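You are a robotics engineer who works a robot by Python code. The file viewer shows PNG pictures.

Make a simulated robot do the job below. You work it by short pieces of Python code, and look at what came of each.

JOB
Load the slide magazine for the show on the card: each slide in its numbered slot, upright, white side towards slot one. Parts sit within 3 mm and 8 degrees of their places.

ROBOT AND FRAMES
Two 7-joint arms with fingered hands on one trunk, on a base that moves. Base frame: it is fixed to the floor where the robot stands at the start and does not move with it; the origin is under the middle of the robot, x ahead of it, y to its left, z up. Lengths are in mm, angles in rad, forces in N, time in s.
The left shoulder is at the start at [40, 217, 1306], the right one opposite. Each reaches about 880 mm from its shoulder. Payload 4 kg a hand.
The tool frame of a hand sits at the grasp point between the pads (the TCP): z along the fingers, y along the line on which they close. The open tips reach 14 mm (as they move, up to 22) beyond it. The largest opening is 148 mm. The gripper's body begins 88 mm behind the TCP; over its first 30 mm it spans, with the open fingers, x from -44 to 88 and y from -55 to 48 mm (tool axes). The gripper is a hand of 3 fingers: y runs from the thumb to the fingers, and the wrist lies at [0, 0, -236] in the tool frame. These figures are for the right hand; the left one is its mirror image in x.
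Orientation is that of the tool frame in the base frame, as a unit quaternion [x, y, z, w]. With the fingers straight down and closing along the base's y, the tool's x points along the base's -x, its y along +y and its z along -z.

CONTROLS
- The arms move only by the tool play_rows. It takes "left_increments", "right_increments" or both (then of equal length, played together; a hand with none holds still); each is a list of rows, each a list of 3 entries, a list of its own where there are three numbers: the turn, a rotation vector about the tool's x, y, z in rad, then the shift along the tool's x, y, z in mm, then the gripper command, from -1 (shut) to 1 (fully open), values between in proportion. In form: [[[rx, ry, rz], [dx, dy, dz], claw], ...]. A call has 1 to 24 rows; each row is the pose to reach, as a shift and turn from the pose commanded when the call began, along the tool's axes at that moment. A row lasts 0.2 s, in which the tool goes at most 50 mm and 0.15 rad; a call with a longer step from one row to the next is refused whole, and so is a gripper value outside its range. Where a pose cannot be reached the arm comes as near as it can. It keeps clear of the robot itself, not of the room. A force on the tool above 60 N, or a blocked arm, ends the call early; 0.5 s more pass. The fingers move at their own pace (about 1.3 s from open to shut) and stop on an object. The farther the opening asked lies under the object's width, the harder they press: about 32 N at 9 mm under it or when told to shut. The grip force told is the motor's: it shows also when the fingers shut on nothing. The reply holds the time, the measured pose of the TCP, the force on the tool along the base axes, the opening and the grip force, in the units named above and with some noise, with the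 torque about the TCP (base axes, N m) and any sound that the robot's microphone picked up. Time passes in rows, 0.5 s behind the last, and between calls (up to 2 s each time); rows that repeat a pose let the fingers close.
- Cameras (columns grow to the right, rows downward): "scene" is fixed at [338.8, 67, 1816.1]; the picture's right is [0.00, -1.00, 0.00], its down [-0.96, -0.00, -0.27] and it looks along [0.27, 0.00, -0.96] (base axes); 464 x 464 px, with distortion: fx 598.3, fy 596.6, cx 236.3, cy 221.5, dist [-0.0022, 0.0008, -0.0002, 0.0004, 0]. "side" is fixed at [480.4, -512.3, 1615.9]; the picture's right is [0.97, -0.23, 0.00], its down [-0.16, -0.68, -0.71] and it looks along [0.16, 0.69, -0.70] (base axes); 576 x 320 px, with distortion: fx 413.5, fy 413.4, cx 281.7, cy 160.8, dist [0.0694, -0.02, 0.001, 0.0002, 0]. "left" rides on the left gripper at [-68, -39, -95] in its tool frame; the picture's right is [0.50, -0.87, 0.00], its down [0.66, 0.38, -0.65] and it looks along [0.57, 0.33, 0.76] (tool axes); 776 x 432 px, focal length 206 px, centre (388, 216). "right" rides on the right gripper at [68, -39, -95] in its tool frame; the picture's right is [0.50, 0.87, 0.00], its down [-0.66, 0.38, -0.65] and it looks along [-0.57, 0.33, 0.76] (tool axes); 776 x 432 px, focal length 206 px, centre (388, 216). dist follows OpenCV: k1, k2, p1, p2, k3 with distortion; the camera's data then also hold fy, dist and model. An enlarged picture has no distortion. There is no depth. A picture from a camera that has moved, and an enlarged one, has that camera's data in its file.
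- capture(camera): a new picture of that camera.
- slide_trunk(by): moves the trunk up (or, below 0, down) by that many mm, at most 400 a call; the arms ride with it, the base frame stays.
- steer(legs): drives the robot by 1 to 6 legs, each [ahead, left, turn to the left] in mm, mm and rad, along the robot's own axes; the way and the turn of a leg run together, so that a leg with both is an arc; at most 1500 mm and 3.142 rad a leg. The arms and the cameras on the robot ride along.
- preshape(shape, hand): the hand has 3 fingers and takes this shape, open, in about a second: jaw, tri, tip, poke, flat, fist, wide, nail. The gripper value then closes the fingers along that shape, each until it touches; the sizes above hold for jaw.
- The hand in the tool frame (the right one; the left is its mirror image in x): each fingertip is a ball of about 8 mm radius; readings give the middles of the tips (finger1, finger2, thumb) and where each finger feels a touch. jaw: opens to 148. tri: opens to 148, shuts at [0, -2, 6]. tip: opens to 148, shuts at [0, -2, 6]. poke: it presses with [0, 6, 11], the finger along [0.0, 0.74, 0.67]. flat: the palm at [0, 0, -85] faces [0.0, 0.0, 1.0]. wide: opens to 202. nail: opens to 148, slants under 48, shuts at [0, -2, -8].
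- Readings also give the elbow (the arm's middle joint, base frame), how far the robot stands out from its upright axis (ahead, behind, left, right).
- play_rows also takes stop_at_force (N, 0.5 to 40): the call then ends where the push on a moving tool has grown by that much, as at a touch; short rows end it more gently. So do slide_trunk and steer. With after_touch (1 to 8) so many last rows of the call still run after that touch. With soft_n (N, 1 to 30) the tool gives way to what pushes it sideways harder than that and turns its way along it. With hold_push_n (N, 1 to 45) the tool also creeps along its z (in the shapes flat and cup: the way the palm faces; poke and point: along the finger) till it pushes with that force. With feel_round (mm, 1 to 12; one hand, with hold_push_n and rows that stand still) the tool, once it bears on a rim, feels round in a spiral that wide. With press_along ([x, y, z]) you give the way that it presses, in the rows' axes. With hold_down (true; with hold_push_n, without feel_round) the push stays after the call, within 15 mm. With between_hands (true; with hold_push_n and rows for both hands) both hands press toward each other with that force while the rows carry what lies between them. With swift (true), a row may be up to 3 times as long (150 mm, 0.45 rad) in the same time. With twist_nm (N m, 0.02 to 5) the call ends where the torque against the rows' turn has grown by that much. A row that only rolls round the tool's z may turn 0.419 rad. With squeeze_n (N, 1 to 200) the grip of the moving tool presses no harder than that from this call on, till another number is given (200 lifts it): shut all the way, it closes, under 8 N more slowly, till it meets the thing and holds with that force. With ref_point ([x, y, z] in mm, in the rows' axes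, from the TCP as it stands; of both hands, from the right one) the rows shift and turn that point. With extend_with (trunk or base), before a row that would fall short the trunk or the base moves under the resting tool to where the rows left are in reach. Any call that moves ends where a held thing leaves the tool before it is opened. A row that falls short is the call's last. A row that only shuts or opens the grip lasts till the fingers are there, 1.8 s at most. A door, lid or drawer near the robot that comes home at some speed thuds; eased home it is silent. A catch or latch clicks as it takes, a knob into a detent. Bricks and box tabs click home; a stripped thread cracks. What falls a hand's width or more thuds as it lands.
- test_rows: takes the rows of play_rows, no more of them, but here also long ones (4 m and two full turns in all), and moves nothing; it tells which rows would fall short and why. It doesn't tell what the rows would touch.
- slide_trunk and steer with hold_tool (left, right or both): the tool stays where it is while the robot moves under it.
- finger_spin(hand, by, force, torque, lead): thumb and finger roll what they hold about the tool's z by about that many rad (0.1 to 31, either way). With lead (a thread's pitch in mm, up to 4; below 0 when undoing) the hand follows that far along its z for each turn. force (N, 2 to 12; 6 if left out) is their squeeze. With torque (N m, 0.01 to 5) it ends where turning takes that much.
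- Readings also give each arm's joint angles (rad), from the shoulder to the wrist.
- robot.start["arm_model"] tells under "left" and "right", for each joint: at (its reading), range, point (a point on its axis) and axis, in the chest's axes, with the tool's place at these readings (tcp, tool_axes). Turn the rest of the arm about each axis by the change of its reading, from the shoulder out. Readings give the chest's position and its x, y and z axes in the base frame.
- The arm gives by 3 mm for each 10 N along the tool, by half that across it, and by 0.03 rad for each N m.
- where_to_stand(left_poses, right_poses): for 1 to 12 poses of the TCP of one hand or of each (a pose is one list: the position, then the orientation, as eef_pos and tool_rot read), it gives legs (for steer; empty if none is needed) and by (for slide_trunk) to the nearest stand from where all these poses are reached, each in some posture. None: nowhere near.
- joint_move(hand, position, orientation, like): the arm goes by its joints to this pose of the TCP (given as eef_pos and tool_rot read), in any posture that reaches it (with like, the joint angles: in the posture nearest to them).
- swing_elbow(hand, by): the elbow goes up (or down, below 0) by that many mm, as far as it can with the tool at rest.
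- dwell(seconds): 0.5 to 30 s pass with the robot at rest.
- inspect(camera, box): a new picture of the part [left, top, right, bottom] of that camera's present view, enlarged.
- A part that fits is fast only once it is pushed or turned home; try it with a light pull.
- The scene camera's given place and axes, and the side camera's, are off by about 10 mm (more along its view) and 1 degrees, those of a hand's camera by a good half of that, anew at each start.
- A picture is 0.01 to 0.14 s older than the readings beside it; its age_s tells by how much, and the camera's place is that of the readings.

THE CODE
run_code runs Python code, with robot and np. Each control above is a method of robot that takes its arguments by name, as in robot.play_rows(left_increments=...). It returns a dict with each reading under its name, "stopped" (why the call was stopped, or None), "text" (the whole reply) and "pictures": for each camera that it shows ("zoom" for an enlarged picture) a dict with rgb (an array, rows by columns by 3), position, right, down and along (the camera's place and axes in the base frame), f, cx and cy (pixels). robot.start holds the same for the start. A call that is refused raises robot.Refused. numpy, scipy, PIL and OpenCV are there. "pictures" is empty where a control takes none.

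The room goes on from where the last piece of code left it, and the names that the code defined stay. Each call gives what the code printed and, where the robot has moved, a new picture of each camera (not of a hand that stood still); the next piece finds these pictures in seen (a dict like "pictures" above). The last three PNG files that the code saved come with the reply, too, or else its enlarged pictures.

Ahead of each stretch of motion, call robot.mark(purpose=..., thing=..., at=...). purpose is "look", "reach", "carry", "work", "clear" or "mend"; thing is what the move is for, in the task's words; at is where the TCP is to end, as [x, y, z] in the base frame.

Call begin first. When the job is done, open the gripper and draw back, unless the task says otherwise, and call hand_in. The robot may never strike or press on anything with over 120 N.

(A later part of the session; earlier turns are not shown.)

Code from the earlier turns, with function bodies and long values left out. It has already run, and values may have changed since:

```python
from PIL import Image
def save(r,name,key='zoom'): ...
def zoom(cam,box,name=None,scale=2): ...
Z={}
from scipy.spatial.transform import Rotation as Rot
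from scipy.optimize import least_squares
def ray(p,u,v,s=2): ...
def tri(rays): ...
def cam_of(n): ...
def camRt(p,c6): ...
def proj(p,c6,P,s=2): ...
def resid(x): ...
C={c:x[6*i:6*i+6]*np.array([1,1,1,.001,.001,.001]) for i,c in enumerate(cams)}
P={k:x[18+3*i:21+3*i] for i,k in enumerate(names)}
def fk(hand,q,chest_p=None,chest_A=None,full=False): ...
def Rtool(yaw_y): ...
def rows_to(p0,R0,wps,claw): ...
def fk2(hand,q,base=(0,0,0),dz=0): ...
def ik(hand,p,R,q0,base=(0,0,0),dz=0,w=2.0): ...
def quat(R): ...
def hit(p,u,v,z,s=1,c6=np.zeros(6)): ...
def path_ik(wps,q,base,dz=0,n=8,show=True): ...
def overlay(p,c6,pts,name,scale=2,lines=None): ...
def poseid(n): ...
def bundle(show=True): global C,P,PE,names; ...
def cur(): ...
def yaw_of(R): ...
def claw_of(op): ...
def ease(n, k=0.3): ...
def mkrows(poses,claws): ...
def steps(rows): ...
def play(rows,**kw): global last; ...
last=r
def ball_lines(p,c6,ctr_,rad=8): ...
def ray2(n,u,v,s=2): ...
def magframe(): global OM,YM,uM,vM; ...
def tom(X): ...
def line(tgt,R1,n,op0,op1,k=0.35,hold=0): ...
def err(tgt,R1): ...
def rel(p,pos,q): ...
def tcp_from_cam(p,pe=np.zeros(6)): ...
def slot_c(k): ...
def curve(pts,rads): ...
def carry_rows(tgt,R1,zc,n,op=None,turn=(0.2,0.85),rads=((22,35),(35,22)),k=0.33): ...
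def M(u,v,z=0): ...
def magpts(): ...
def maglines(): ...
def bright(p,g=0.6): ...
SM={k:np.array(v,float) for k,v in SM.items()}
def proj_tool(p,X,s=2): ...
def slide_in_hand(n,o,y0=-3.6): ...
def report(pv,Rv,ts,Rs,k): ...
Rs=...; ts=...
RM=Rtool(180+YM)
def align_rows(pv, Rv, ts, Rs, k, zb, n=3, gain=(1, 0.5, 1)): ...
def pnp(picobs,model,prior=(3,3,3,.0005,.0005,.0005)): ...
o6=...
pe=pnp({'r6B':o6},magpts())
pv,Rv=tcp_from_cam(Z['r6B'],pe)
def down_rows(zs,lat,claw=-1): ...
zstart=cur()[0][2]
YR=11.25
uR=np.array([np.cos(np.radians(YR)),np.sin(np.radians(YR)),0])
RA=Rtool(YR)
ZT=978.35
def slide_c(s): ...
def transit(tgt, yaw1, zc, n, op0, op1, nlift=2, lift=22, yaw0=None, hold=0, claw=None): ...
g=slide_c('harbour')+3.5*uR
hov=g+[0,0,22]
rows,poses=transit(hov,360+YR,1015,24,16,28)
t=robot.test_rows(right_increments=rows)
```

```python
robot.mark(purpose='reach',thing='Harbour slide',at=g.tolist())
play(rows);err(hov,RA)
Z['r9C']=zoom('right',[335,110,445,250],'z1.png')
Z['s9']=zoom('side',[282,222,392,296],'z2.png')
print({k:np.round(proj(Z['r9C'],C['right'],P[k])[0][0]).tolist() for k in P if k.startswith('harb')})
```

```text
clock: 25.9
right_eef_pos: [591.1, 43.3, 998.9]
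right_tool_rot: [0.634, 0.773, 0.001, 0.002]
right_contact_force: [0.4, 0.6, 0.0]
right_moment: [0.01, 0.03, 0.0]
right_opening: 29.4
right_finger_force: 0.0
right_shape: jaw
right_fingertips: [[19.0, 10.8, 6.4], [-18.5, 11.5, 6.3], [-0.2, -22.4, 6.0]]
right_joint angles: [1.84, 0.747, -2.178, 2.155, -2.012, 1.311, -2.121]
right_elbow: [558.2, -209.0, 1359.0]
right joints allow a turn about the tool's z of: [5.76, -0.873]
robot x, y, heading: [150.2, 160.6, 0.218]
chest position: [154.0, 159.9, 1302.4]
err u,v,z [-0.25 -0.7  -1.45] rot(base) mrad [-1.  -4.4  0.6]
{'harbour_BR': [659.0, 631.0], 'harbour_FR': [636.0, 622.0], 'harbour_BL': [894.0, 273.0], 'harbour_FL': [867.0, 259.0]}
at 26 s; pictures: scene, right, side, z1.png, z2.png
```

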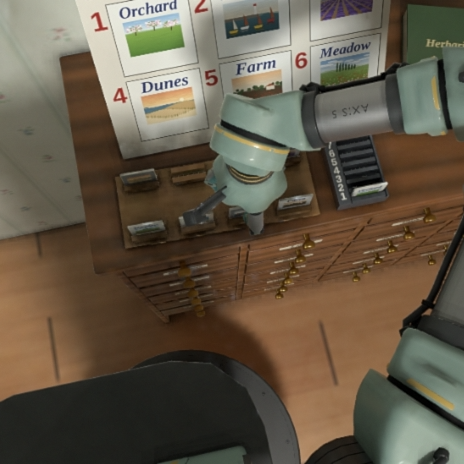

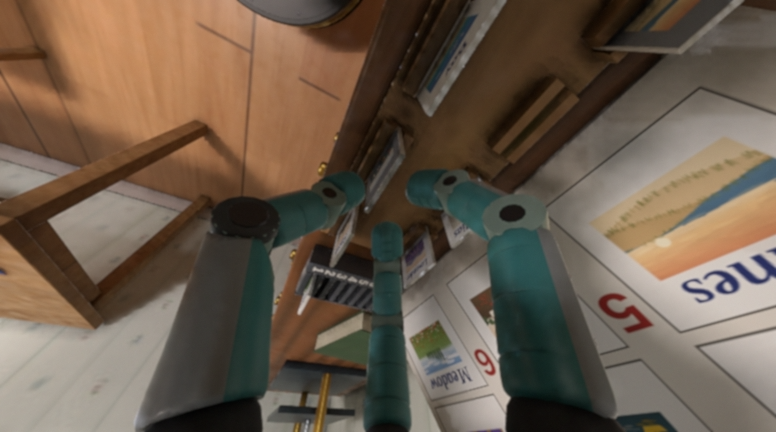

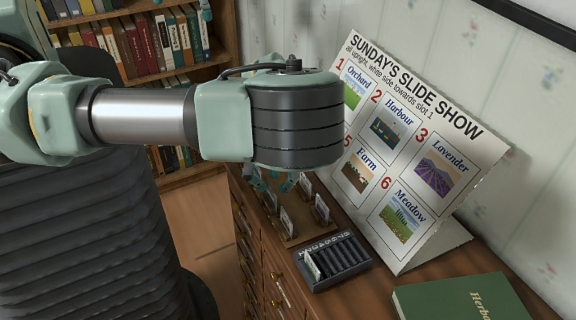

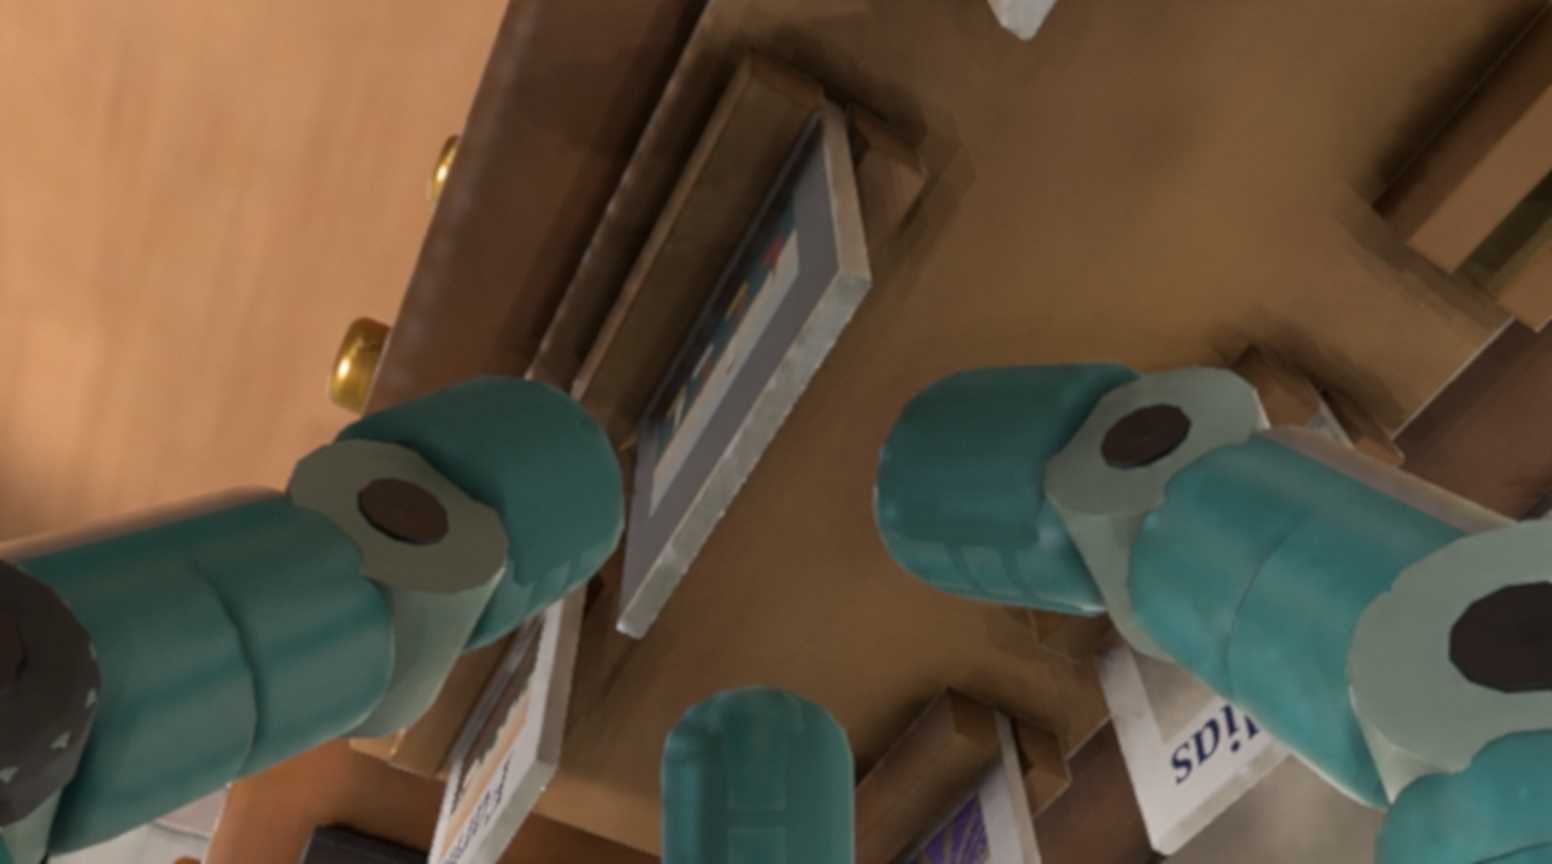

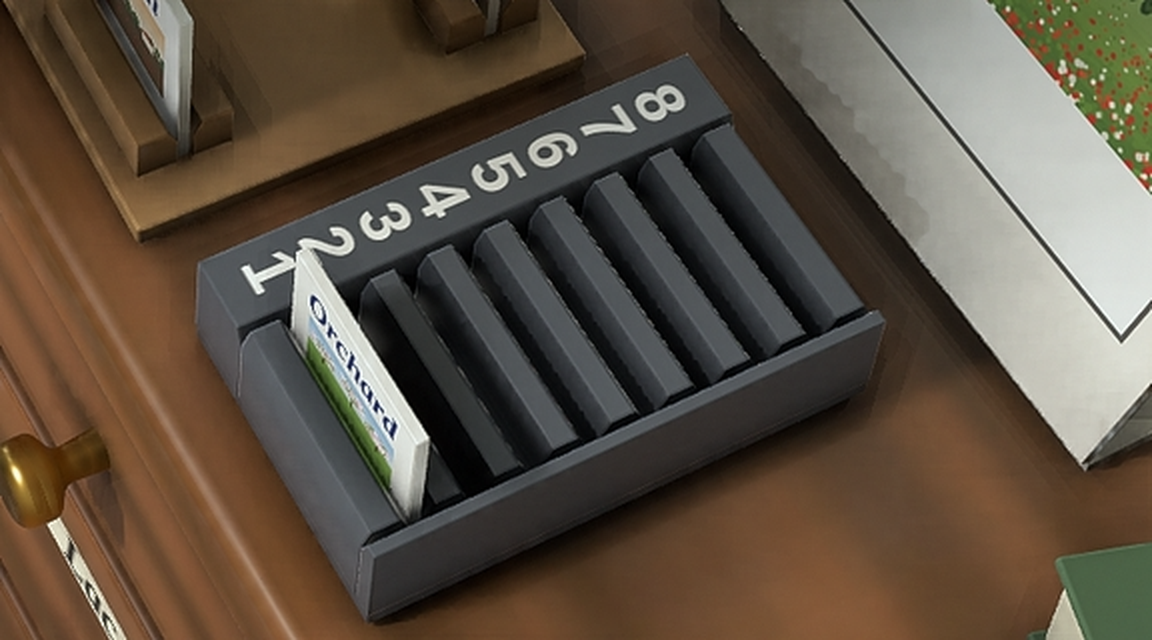

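```python
def top_in_hand(n,o,zprior=None,sz=0.6):
    R0=tcp_from_cam(Z[n])[1]
    def f(x):
        # slide upright in the room: tilt from the arm's reading, yaw free
        zt=R0.T@np.array([0,0,-1.]);Rt=Rot.align_vectors([zt],[[0,0,1]])[0].as_matrix()@Rot.from_rotvec([0,0,x[3]*.001]).as_matrix()
        X=np.array([SM[k] for k in o])@Rt.T+x[:3]
        r=((proj_tool(Z[n],X)-np.array(list(o.values())))/1.5).ravel()
        return np.concatenate([r,[x[3]/10,0 if zprior is None else (x[2]-zprior)/sz]])
    s=least_squares(f,np.array([0,-3.5,20,0.]))
    print('top in hand',s.x,'res',np.round(1.5*s.fun[:-2],1));return s.x
def zmean(n): return (cur()[0][2]+tcp_from_cam(Z[n])[0][2])/2
o9={'tN-':(837,274),'tN+':(870,284),'tF-':(616,629),'tF+':(639,640)}
top_in_hand('r9C',o9)
x9=top_in_hand('r9C',o9,zmean('r9C')-ZT);print(zmean('r9C')-ZT)
print('ref r3');top_in_hand('r3A',{'tN-':(843,251),'tN+':(873,263),'tF-':(617,579),'tF+':(640,589)});print(974.5-ZT)
print('ref r2');top_in_hand('r2A',{'tN-':(843,203),'tN+':(862,214),'tF-':(654,509),'tF+':(671,518)});print(1027.5-ZT)
```

```text
top in hand [ 0.39 -3.61 22.08 -0.46] res [ 2.  -2.8 -2.2  2.7 -0.8  0.5  1.  -0.4]
top in hand [ 0.57 -3.71 21.7  -0.82] res [ 2.2 -3.3 -1.9  2.3 -1.2  1.2  0.8  0.3]
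20.96956299608655
ref r3
top in hand [-0.32 -3.47 -2.34  2.82] res [ 0.2 -1.5 -0.4  1.4 -0.8  0.5  1.  -0.5]
-3.8500000000000227
ref r2
top in hand [-2.92  0.5  49.9   6.06] res [-2.1 -1.   1.8  1.1 -1.5 -0.1  1.9  0. ]
49.14999999999998
at 26 s; pictures: none, as the robot has not moved
```

```python
def descend(x,n=5,op0=28,op1=22,zwant=0.3):
    p0,R0=cur()
    # go straight down in the room, then put the top's middle on the pinch line
    d=np.array([x[0]+0.2,x[1]+3.5,x[2]-zwant])
    rv=np.array([0,0,x[3]*.001])
    return [[(rv*s).tolist(),(d*s).tolist(),claw_of(op0+(op1-op0)*s)] for s in ease(n,0.4)]
play(descend([0.45,-3.65,22.0,0]))
Z['r10C']=zoom('right',[345,130,435,245],'z1.png')
```

```text
clock: 27.5
right_eef_pos: [593.4, 45.5, 977.9]
right_tool_rot: [0.634, 0.773, 0.001, 0.002]
right_contact_force: [0.2, 0.0, -1.1]
right_moment: [0.0, -0.04, -0.01]
right_opening: 20.8
right_finger_force: 0.1
right_shape: jaw
right_fingertips: [[15.7, 9.7, 6.7], [-16.1, 9.0, 4.4], [-0.2, -20.0, 6.5]]
right_joint angles: [1.789, 0.733, -2.187, 2.131, -2.051, 1.281, -2.096]
right_elbow: [562.9, -201.9, 1351.7]
right joints allow a turn about the tool's z of: [5.76, -1.047]
robot x, y, heading: [150.2, 160.6, 0.218]
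chest position: [154.0, 159.9, 1302.4]
at 27 s; pictures: scene, right, side, z1.png
```

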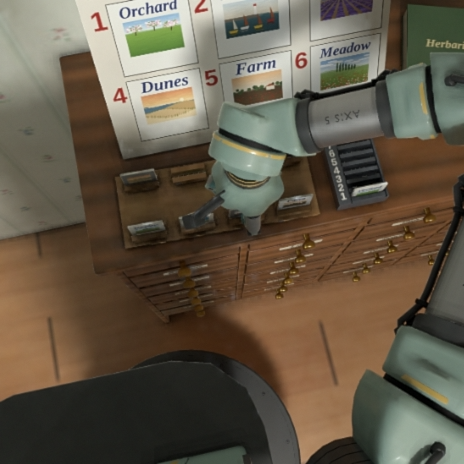

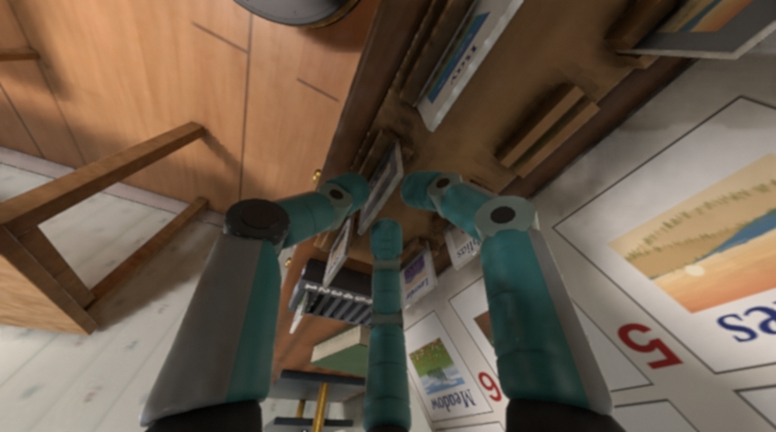

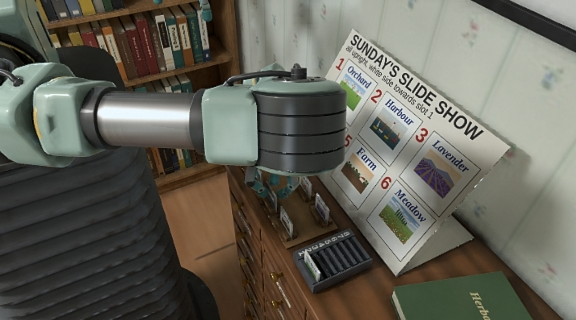

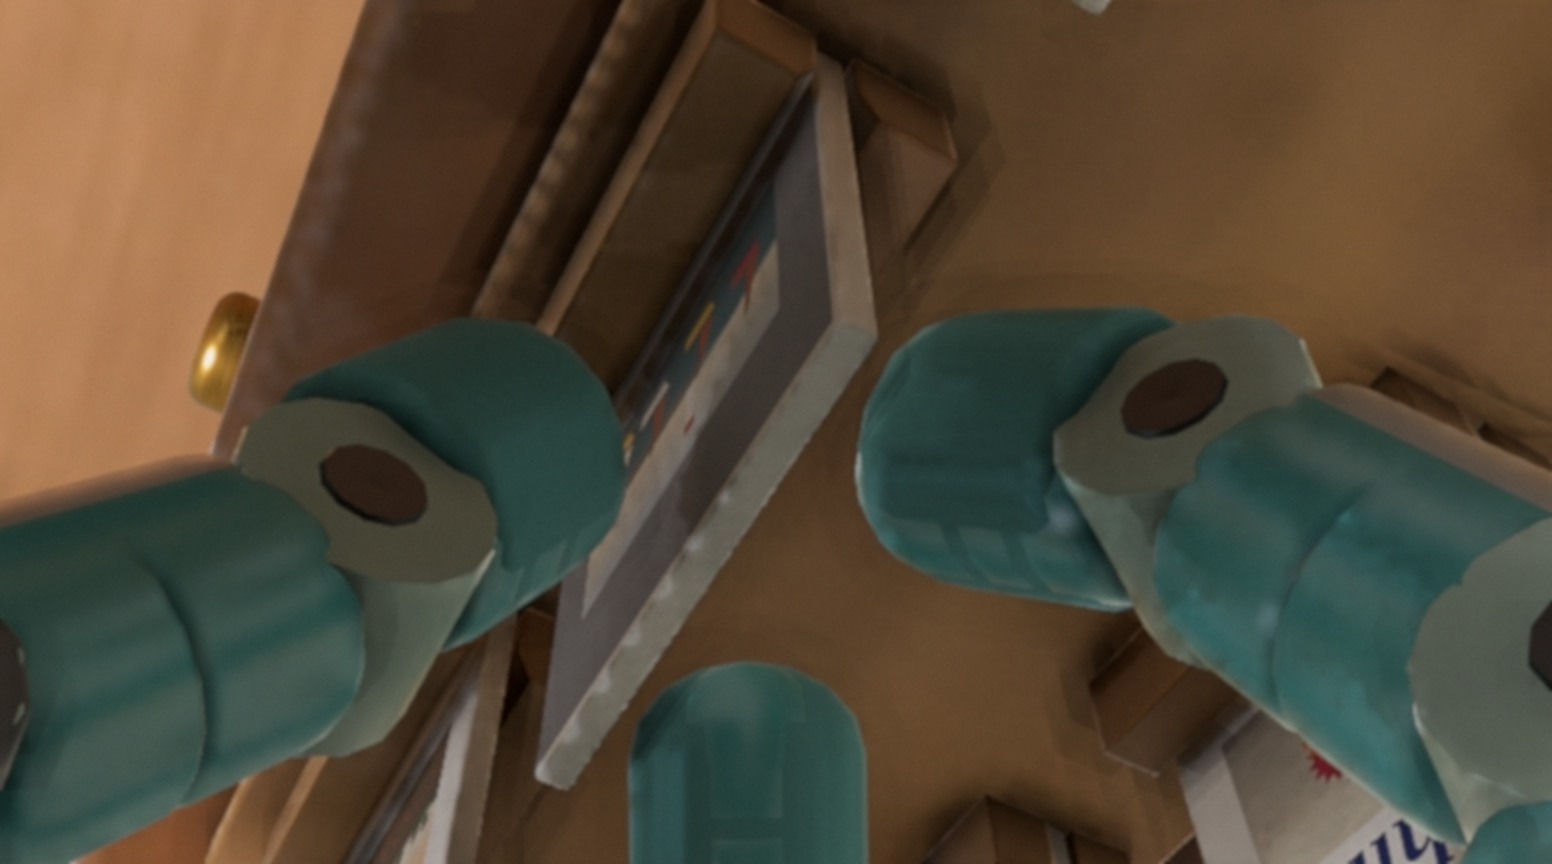

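```python
x=top_in_hand('r10C',{'tN-':(833,322),'tN+':(877,337),'tF-':(535,775),'tF+':(565,790)})
def close_on(x,zwant=0.0):
    sh=[float(x[0]+0.2),float(x[1]+3.5),float(x[2]-zwant)];print('shift',sh)
    assert np.abs(sh).max()<4
    play([[[0,0,0],sh,claw_of(16)],[[0,0,0],sh,-1]],squeeze_n=10)
close_on(x)
Z['r11C']=zoom('right',[345,130,435,245],'z1.png')
```

```text
top in hand [-1.28 -5.35  1.2   1.87] res [ 1.8 -2.7 -2.   2.7 -1.9  1.3  2.2 -1.2]
shift [-1.0772766421207685, -1.8548803772912592, 1.1998182066647178]
clock: 29.0
right_eef_pos: [590.8, 43.8, 977.5]
right_tool_rot: [0.634, 0.773, 0.001, 0.002]
right_contact_force: [0.2, -0.3, -0.9]
right_moment: [-0.01, 0.01, 0.05]
right_opening: 1.9
right_finger_force: 10.3
right_shape: jaw
right_fingertips: [[5.9, 5.1, 4.6], [-6.3, 5.6, 5.8], [0.3, -8.9, 5.7]]
right_touch: [[3.1, 1.7, 4.9], [-2.7, 1.9, 6.8], [0.0, -3.8, 6.2]]
right_joint angles: [1.787, 0.737, -2.189, 2.138, -2.058, 1.281, -2.091]
right_elbow: [561.7, -202.5, 1348.6]
right joints allow a turn about the tool's z of: [5.76, -1.047]
robot x, y, heading: [150.2, 160.6, 0.218]
chest position: [154.0, 159.9, 1302.4]
at 29 s; pictures: scene, right, side, z1.png
```

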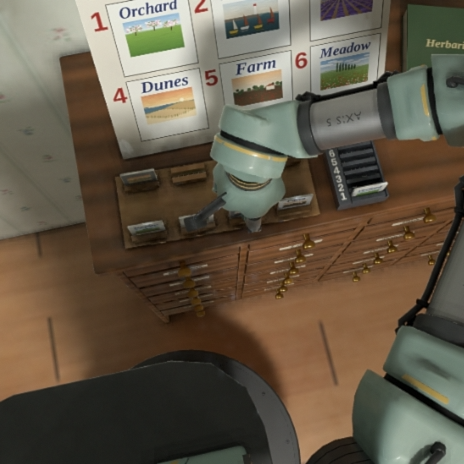

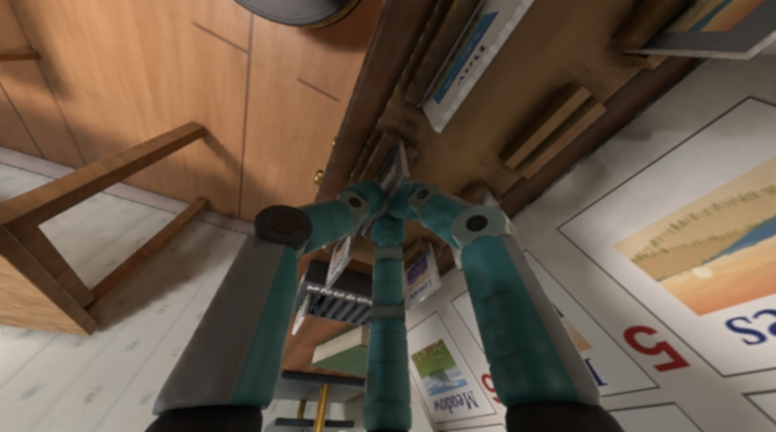

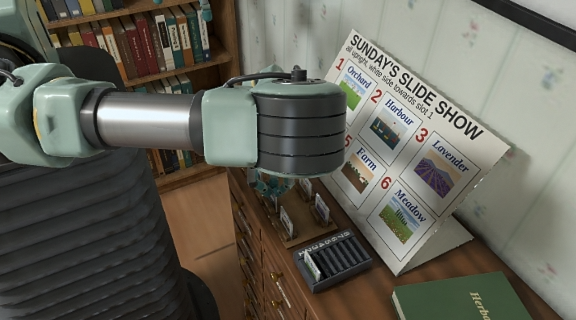

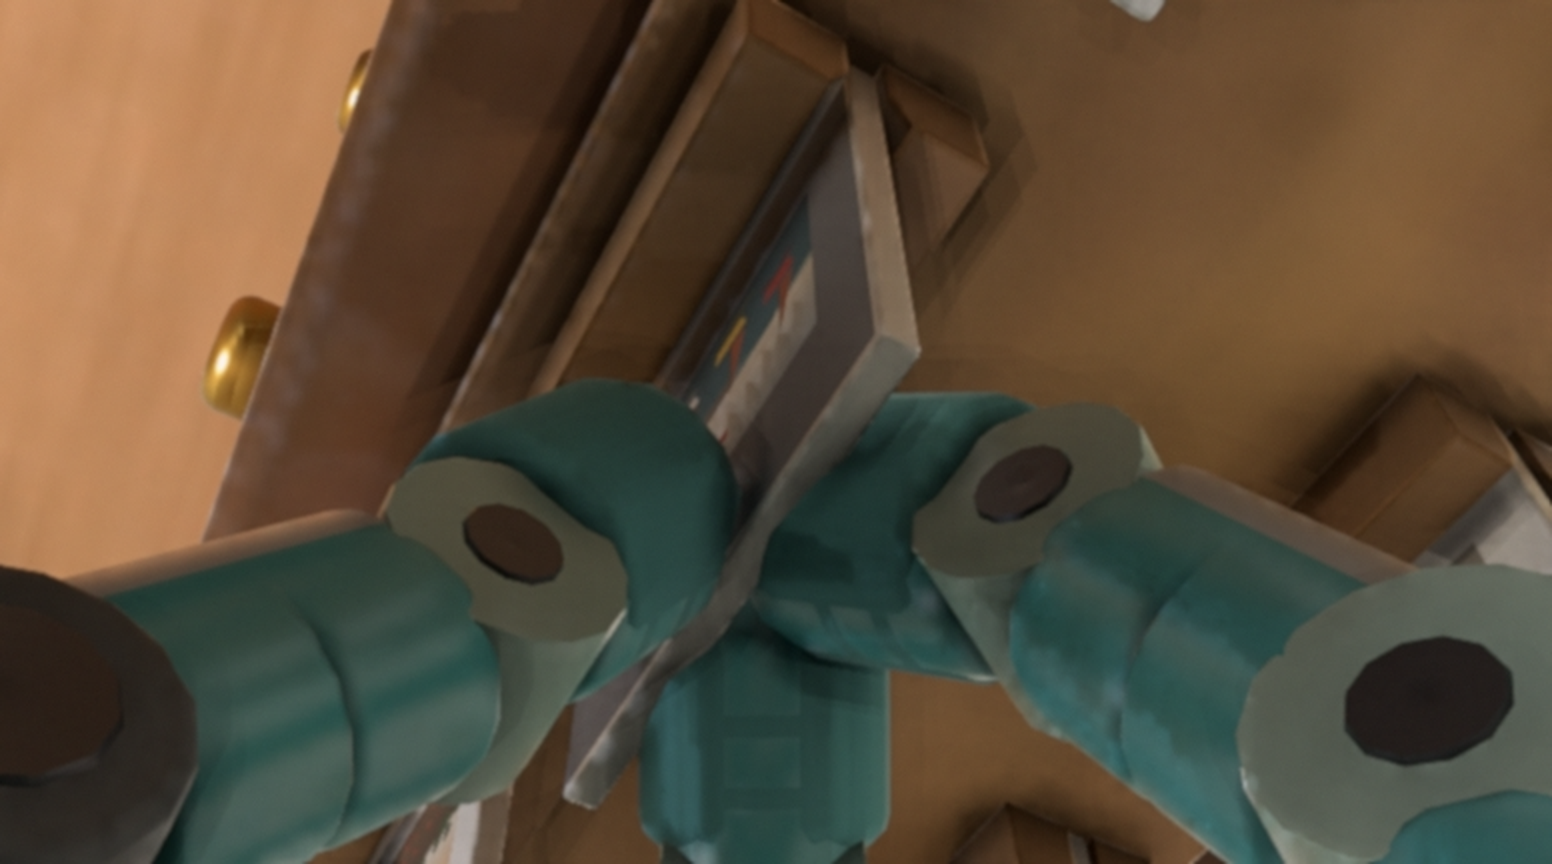

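```python
ts,Rs=slide_in_hand('r11C',{'tN-':(875,335),'tN+':(920,350),'tF-':(564,796),'tF+':(594,808),'bN-':(849,67),'bN+':(872,76)})
hov=slot_c(2)+[0,0,25+9]-RM@np.array([0,-3.3,50])
rows,poses=transit(hov,180+YM,1046,24,0,0,nlift=2,lift=18,yaw0=360+yaw_of(cur()[1]),claw=-1)
print(hov,steps(rows));print(np.array([list(p)+[yaw_of(R)] for p,R in poses]))
t=robot.test_rows(right_increments=rows);print(t['text'])
if 'every row is in reach' in t['text']:
    robot.mark(purpose='carry',thing='Harbour slide to slot 2',at=(hov-[0,0,44]).tolist())
    play(rows);err(hov,RM)
    Z['r12B']=zoom('right',[215,20,445,200])
    Image.fromarray(bright(Z['r12B'])['rgb']).resize((1552,864),Image.LANCZOS).save('z1.png')
    Z['r12C']=zoom('right',[345,130,435,245],'z2.png')
    Z['s12']=zoom('side',[295,225,375,295],'z3.png')
    print({k:np.round(proj(Z['r12B'],C['right'],X)[0][0]).tolist() for k,X in magpts().items() if k[0] in 'sw'})
```

```text
slide in hand: top [ 0.31 -3.14 -1.27] rot mrad [-9.7  -3.11  0.81] bottom [ 0.16 -2.65 48.72] res [ 2.1 -3.  -2.3  3.  -2.  -0.5  2.4  0.4 -3.6 -4.1  3.3  4.1]
[ 631.87 -137.   1036.15] (0.146, np.float64(14.4))
[[ 590.8    43.8   983.44   11.28]
 [ 590.8    43.8   995.5    11.28]
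 [ 590.8    43.78  997.22    5.55]
 [ 590.82   43.7  1001.01   -2.82]
 [ 590.9    43.37 1006.86  -11.18]
 [ 591.1    42.46 1014.74  -19.55]
 [ 591.6    40.26 1024.47  -27.92]
 [ 592.74   35.24 1035.35  -36.28]
 [ 595.11   24.83 1044.06  -44.65]
 [ 598.23   11.07 1046.    -53.01]
 [ 601.41   -2.93 1046.    -61.38]
 [ 604.59  -16.92 1046.    -69.75]
 [ 607.77  -30.92 1046.    -78.11]
 [ 610.95  -44.92 1046.    -86.48]
 [ 614.13  -58.92 1046.    -94.85]
 [ 617.31  -72.92 1046.   -103.21]
 [ 620.49  -86.92 1046.   -111.58]
 [ 623.59 -100.55 1046.   -119.94]
 [ 626.27 -112.33 1045.93 -128.31]
 [ 628.47 -122.05 1045.2  -136.68]
 [ 630.19 -129.61 1043.56 -145.04]
 [ 631.34 -134.67 1040.91 -153.41]
 [ 631.81 -136.75 1037.84 -161.77]
 [ 631.87 -137.   1036.15 -167.51]]
every row is in reach
right fingertips at the last pose, as now bent (base frame): [[628.0, -145.0, 1031.0], [625.0, -133.0, 1030.0], [640.0, -136.0, 1030.0]]
clock: 34.8
right_eef_pos: [631.7, -139.1, 1034.3]
right_tool_rot: [0.78, -0.625, -0.002, 0.0]
right_contact_force: [-0.1, 0.4, 0.3]
right_moment: [-0.04, 0.04, -0.03]
right_opening: 1.6
right_finger_force: 9.6
right_shape: jaw
right_fingertips: [[5.9, 5.1, 4.6], [-6.3, 5.6, 5.8], [0.3, -8.9, 5.7]]
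right_touch: [[3.2, 0.9, 5.8], [-3.3, 1.4, 6.3], [0.1, -4.7, 5.4]]
right_joint angles: [1.777, 1.26, -1.932, 2.0, -2.086, 1.67, 0.225]
right_elbow: [443.6, -343.0, 1322.9]
right joints allow a turn about the tool's z of: [2.793, -3.316]
robot x, y, heading: [150.2, 160.6, 0.218]
chest position: [154.3, 159.7, 1305.0]
err u,v,z [-0.58 -2.03 -1.85] rot(base) mrad [2.5 3.1 1.8]
{'sFL': [1023.0, 859.0], 'sBL': [404.0, 582.0], 'sBR': [417.0, 488.0], 'sFR': [1065.0, 797.0], 'wFO': [1233.0, 545.0], 'wBO': [472.0, 80.0], 'wFI': [1223.0, 560.0], 'wBI': [469.0, 104.0]}
at 35 s; pictures: scene, right, side, z1.png, z2.png, z3.png
```

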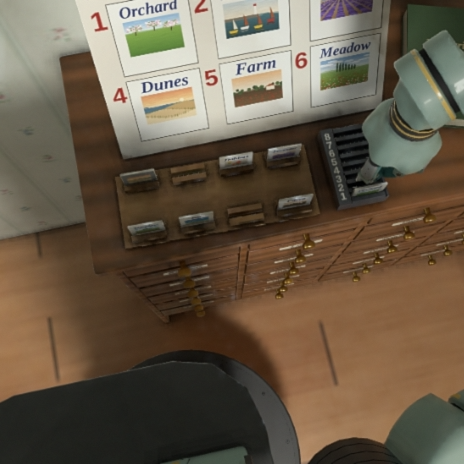

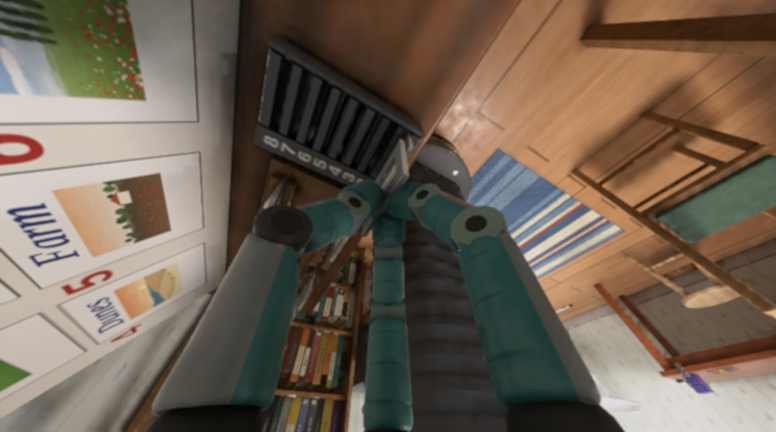

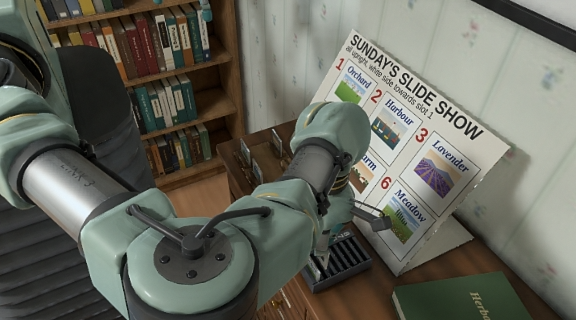

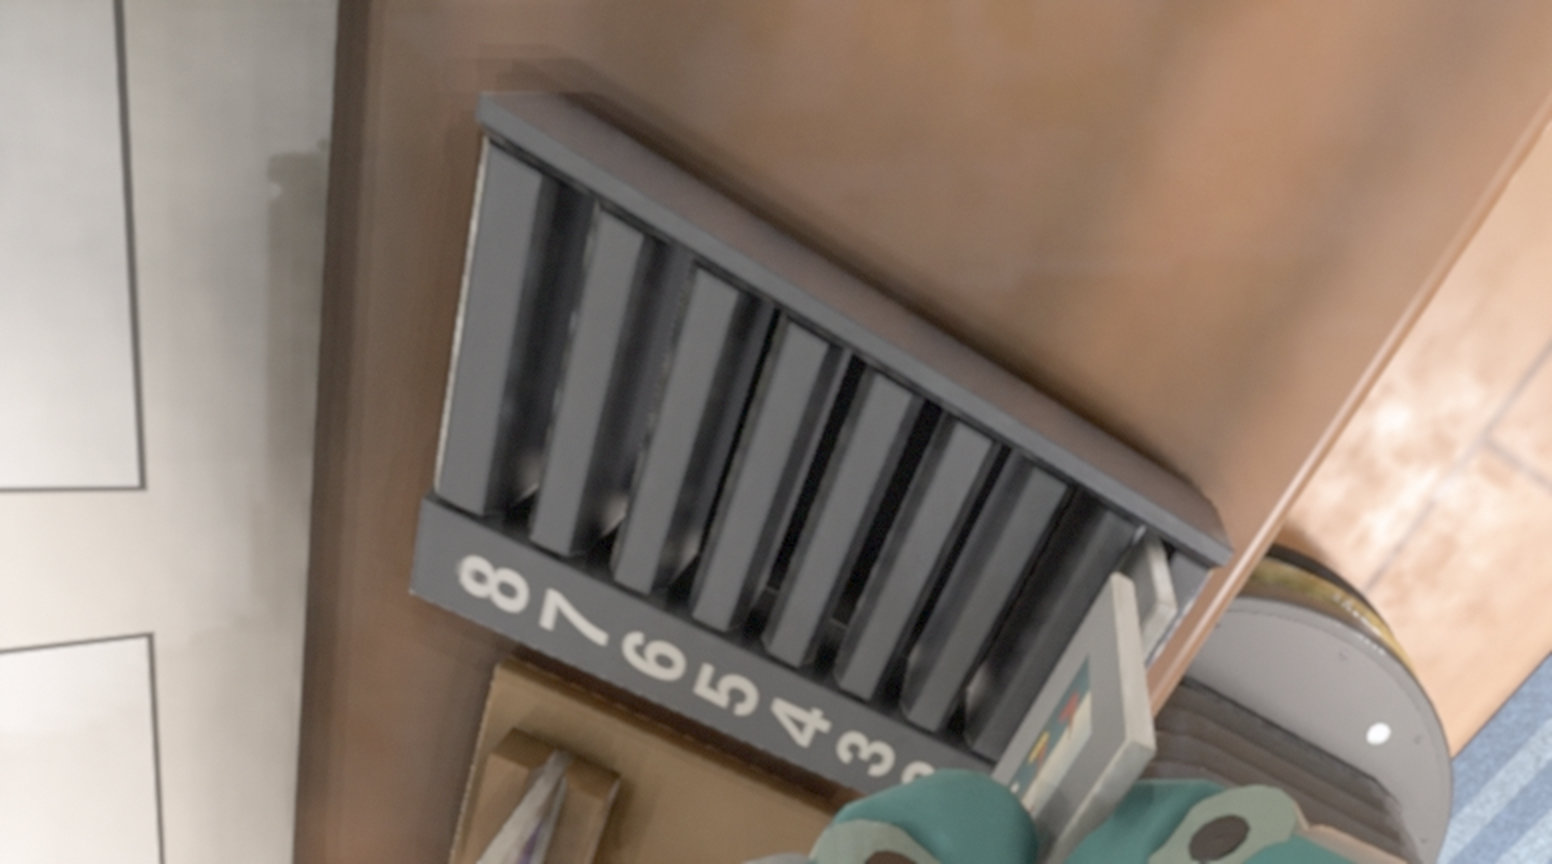

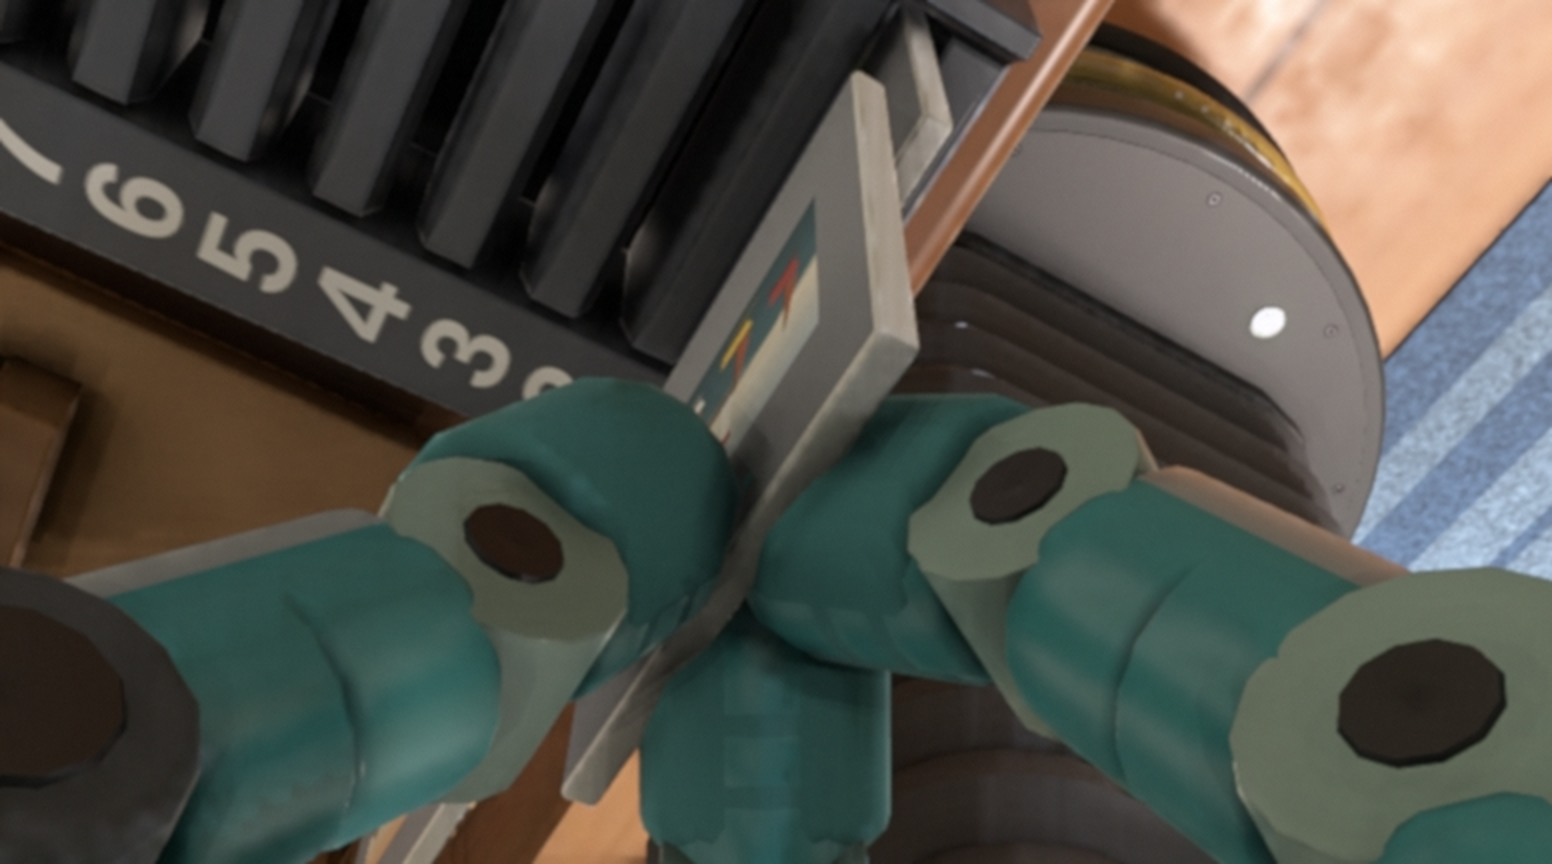

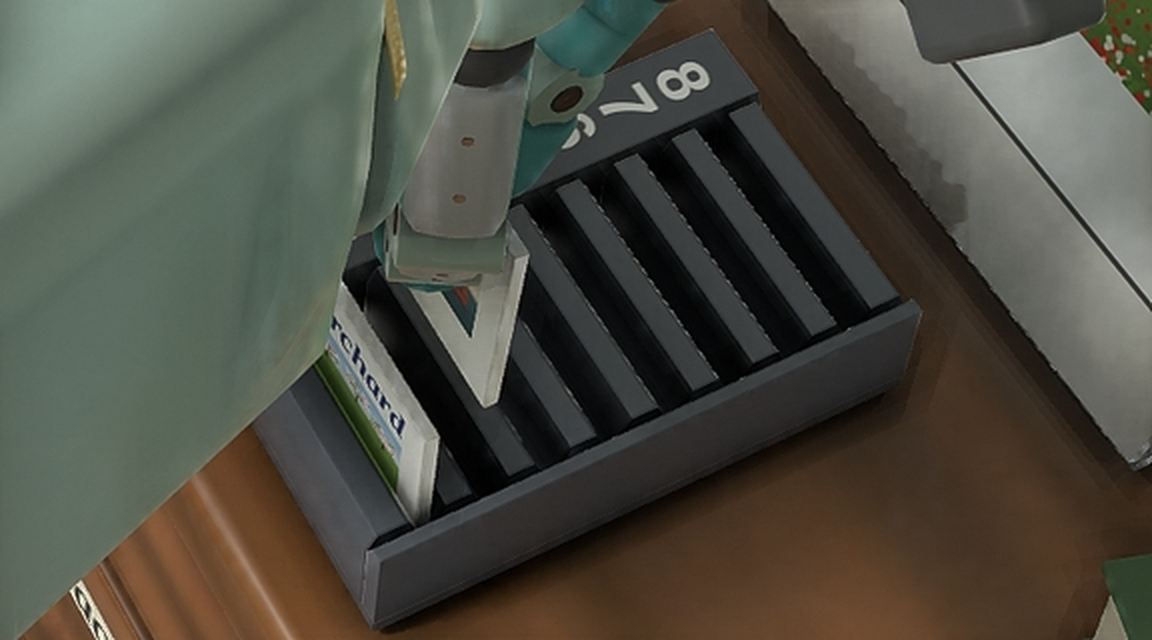

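```python
o12={'wBO':(481,93),'wBI':(477,118),'sBR':(423,497),'sBL':(411,592),'wFO':(1233,551),'wFI':(1223,567),'8LF':(482,515),'7LB':(529,540),'7LF':(567,557),'6LB':(611,579),'6LF':(646,594),'5LB':(691,617),'5LF':(724,632),'4LB':(765,651),'4LF':(796,667),'3LB':(837,684),'3LF':(866,699),'2LB':(905,716),'2LF':(933,730),'6RB':(701,268),'6RF':(741,292),'5RB':(793,322),'5RF':(829,345),'4RB':(879,374),'4RF':(912,395),'3RB':(960,424),'3RF':(992,443),'2RB':(1037,469),'2RF':(1067,487)}
def ray2(n,u,v,s=2):
    p=Z[n];c6=C[cam_of(n)]+(PE.get(n[:-1],0) if cam_of(n)=='right' else 0)
    R,o=camRt(p,c6);d=R@np.array([(u/s-p['cx'])/p['f'],(v/s-p['cy'])/p['f'],1]);return o,d/np.linalg.norm(d)
def cross(pairs,k):
    for a_,b_ in pairs:
        X,e=tri([ray2(*a_),ray2(*b_)]);print(' stereo',tom(X)-[13.1+14*(k-1),-27.93,0],np.round(e[0],2))
pe=pnp({'r12B':o12},magpts());PE['r12']=pe
pv,Rv=tcp_from_cam(Z['r12B'],pe);print(pv,Rv[:,2]*1000,yaw_of(Rv),cur()[0])
ts,Rs=slide_in_hand('r12C',{'tN-':(873,332),'tN+':(919,346),'tF-':(562,793),'tF+':(592,805),'bN-':(853,70),'bN+':(883,83)},y0=-3.3)
report(pv,Rv,ts,Rs,2)
cross([(('r12C',883,83),('s12',482,407)),(('r12C',853,70),('s12',497,402)),(('r12C',919,346),('s12',514,260)),(('r12C',873,332),('s12',529,254))],2)
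print('orchard top');cross([(('r12C',951,126),('s12',424,443)),(('r12C',926,116),('s12',440,437))],1)
rows,rv,d=align_rows(pv,Rv,ts,Rs,2,4.0,n=6,gain=(1,0.8,1))
```

```text
pnp [-0.48 -1.17 -0.83  0.52] rms px 1.7589146314812103 max 4.668549544914413
[ 630.47 -140.11 1034.53] [  -5.12    3.43 -999.98] -167.3065595894088 [ 631.7 -139.1 1034.3]
slide in hand: top [ 0.31 -3.28 -0.94] rot mrad [-29.88  -6.12   3.12] bottom [-0.   -1.79 49.03] res [ 2.6 -3.7 -2.8  3.8 -1.9 -0.7  2.4  0.8  0.  -2.3 -0.3  2.1]
top mid rel. slot (u,v,z) [-2.06 -3.03 83.32]
bottom mid rel. slot (u,v,z) [-3.77 -2.51 33.35]
bottom near rel. slot (u,v,z) [ -3.76 -27.51  33.09]
bottom far rel. slot (u,v,z) [-3.77 22.49 33.61]
 stereo [ -5.2  -27.51  33.97] 0.41
 stereo [ -2.13 -27.43  33.78] 0.11
 stereo [ -3.5  -28.34  83.69] 0.27
 stereo [ -0.31 -27.92  83.36] 0.04
orchard top
 stereo [ -1.64 -24.83  25.12] 0.21
 stereo [  1.41 -25.01  25.79] 0.14
turn [34.15  8.42  0.48] shift [-2.78 -2.23 29.43]
at 35 s; pictures: none, as the robot has not moved
```

```python
def look_mag(i,side=[295,225,375,295]):
    Z[f'r{i}B']=zoom('right',[215,20,445,200])
    Image.fromarray(bright(Z[f'r{i}B'])['rgb']).resize((1552,864),Image.LANCZOS).save('z1.png')
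    Z[f'r{i}C']=zoom('right',[345,130,435,245],'z2.png')
    Z[f's{i}']=zoom('side',side,'z3.png')
    print({k:np.round(proj(Z[f'r{i}B'],C['right'],X)[0][0]).tolist() for k,X in magpts().items() if k[0] in 'sw'})
play(rows);look_mag(13)
```

```text
clock: 36.8
right_eef_pos: [631.6, -134.9, 1008.1]
right_tool_rot: [0.78, -0.626, 0.011, -0.011]
right_contact_force: [0.7, -0.2, -0.3]
right_moment: [-0.02, 0.01, 0.0]
right_opening: 1.5
right_finger_force: 10.4
right_shape: jaw
right_fingertips: [[5.9, 5.1, 4.6], [-6.3, 5.6, 5.8], [0.3, -8.9, 5.7]]
right_touch: [[2.8, 1.9, 5.4], [-2.8, 1.9, 6.2], [-0.5, -4.1, 6.3]]
right_joint angles: [1.698, 1.258, -1.932, 2.019, -2.133, 1.569, 0.307]
right_elbow: [444.2, -345.9, 1310.2]
right joints allow a turn about the tool's z of: [2.793, -3.316]
robot x, y, heading: [150.2, 160.6, 0.218]
chest position: [154.3, 159.7, 1305.0]
{'sFL': [1050.0, 942.0], 'sBL': [362.0, 636.0], 'sBR': [374.0, 532.0], 'sFR': [1098.0, 876.0], 'wFO': [1297.0, 604.0], 'wBO': [428.0, 69.0], 'wFI': [1286.0, 620.0], 'wBI': [424.0, 98.0]}
at 37 s; pictures: scene, right, side, z1.png, z2.png, z3.png
```

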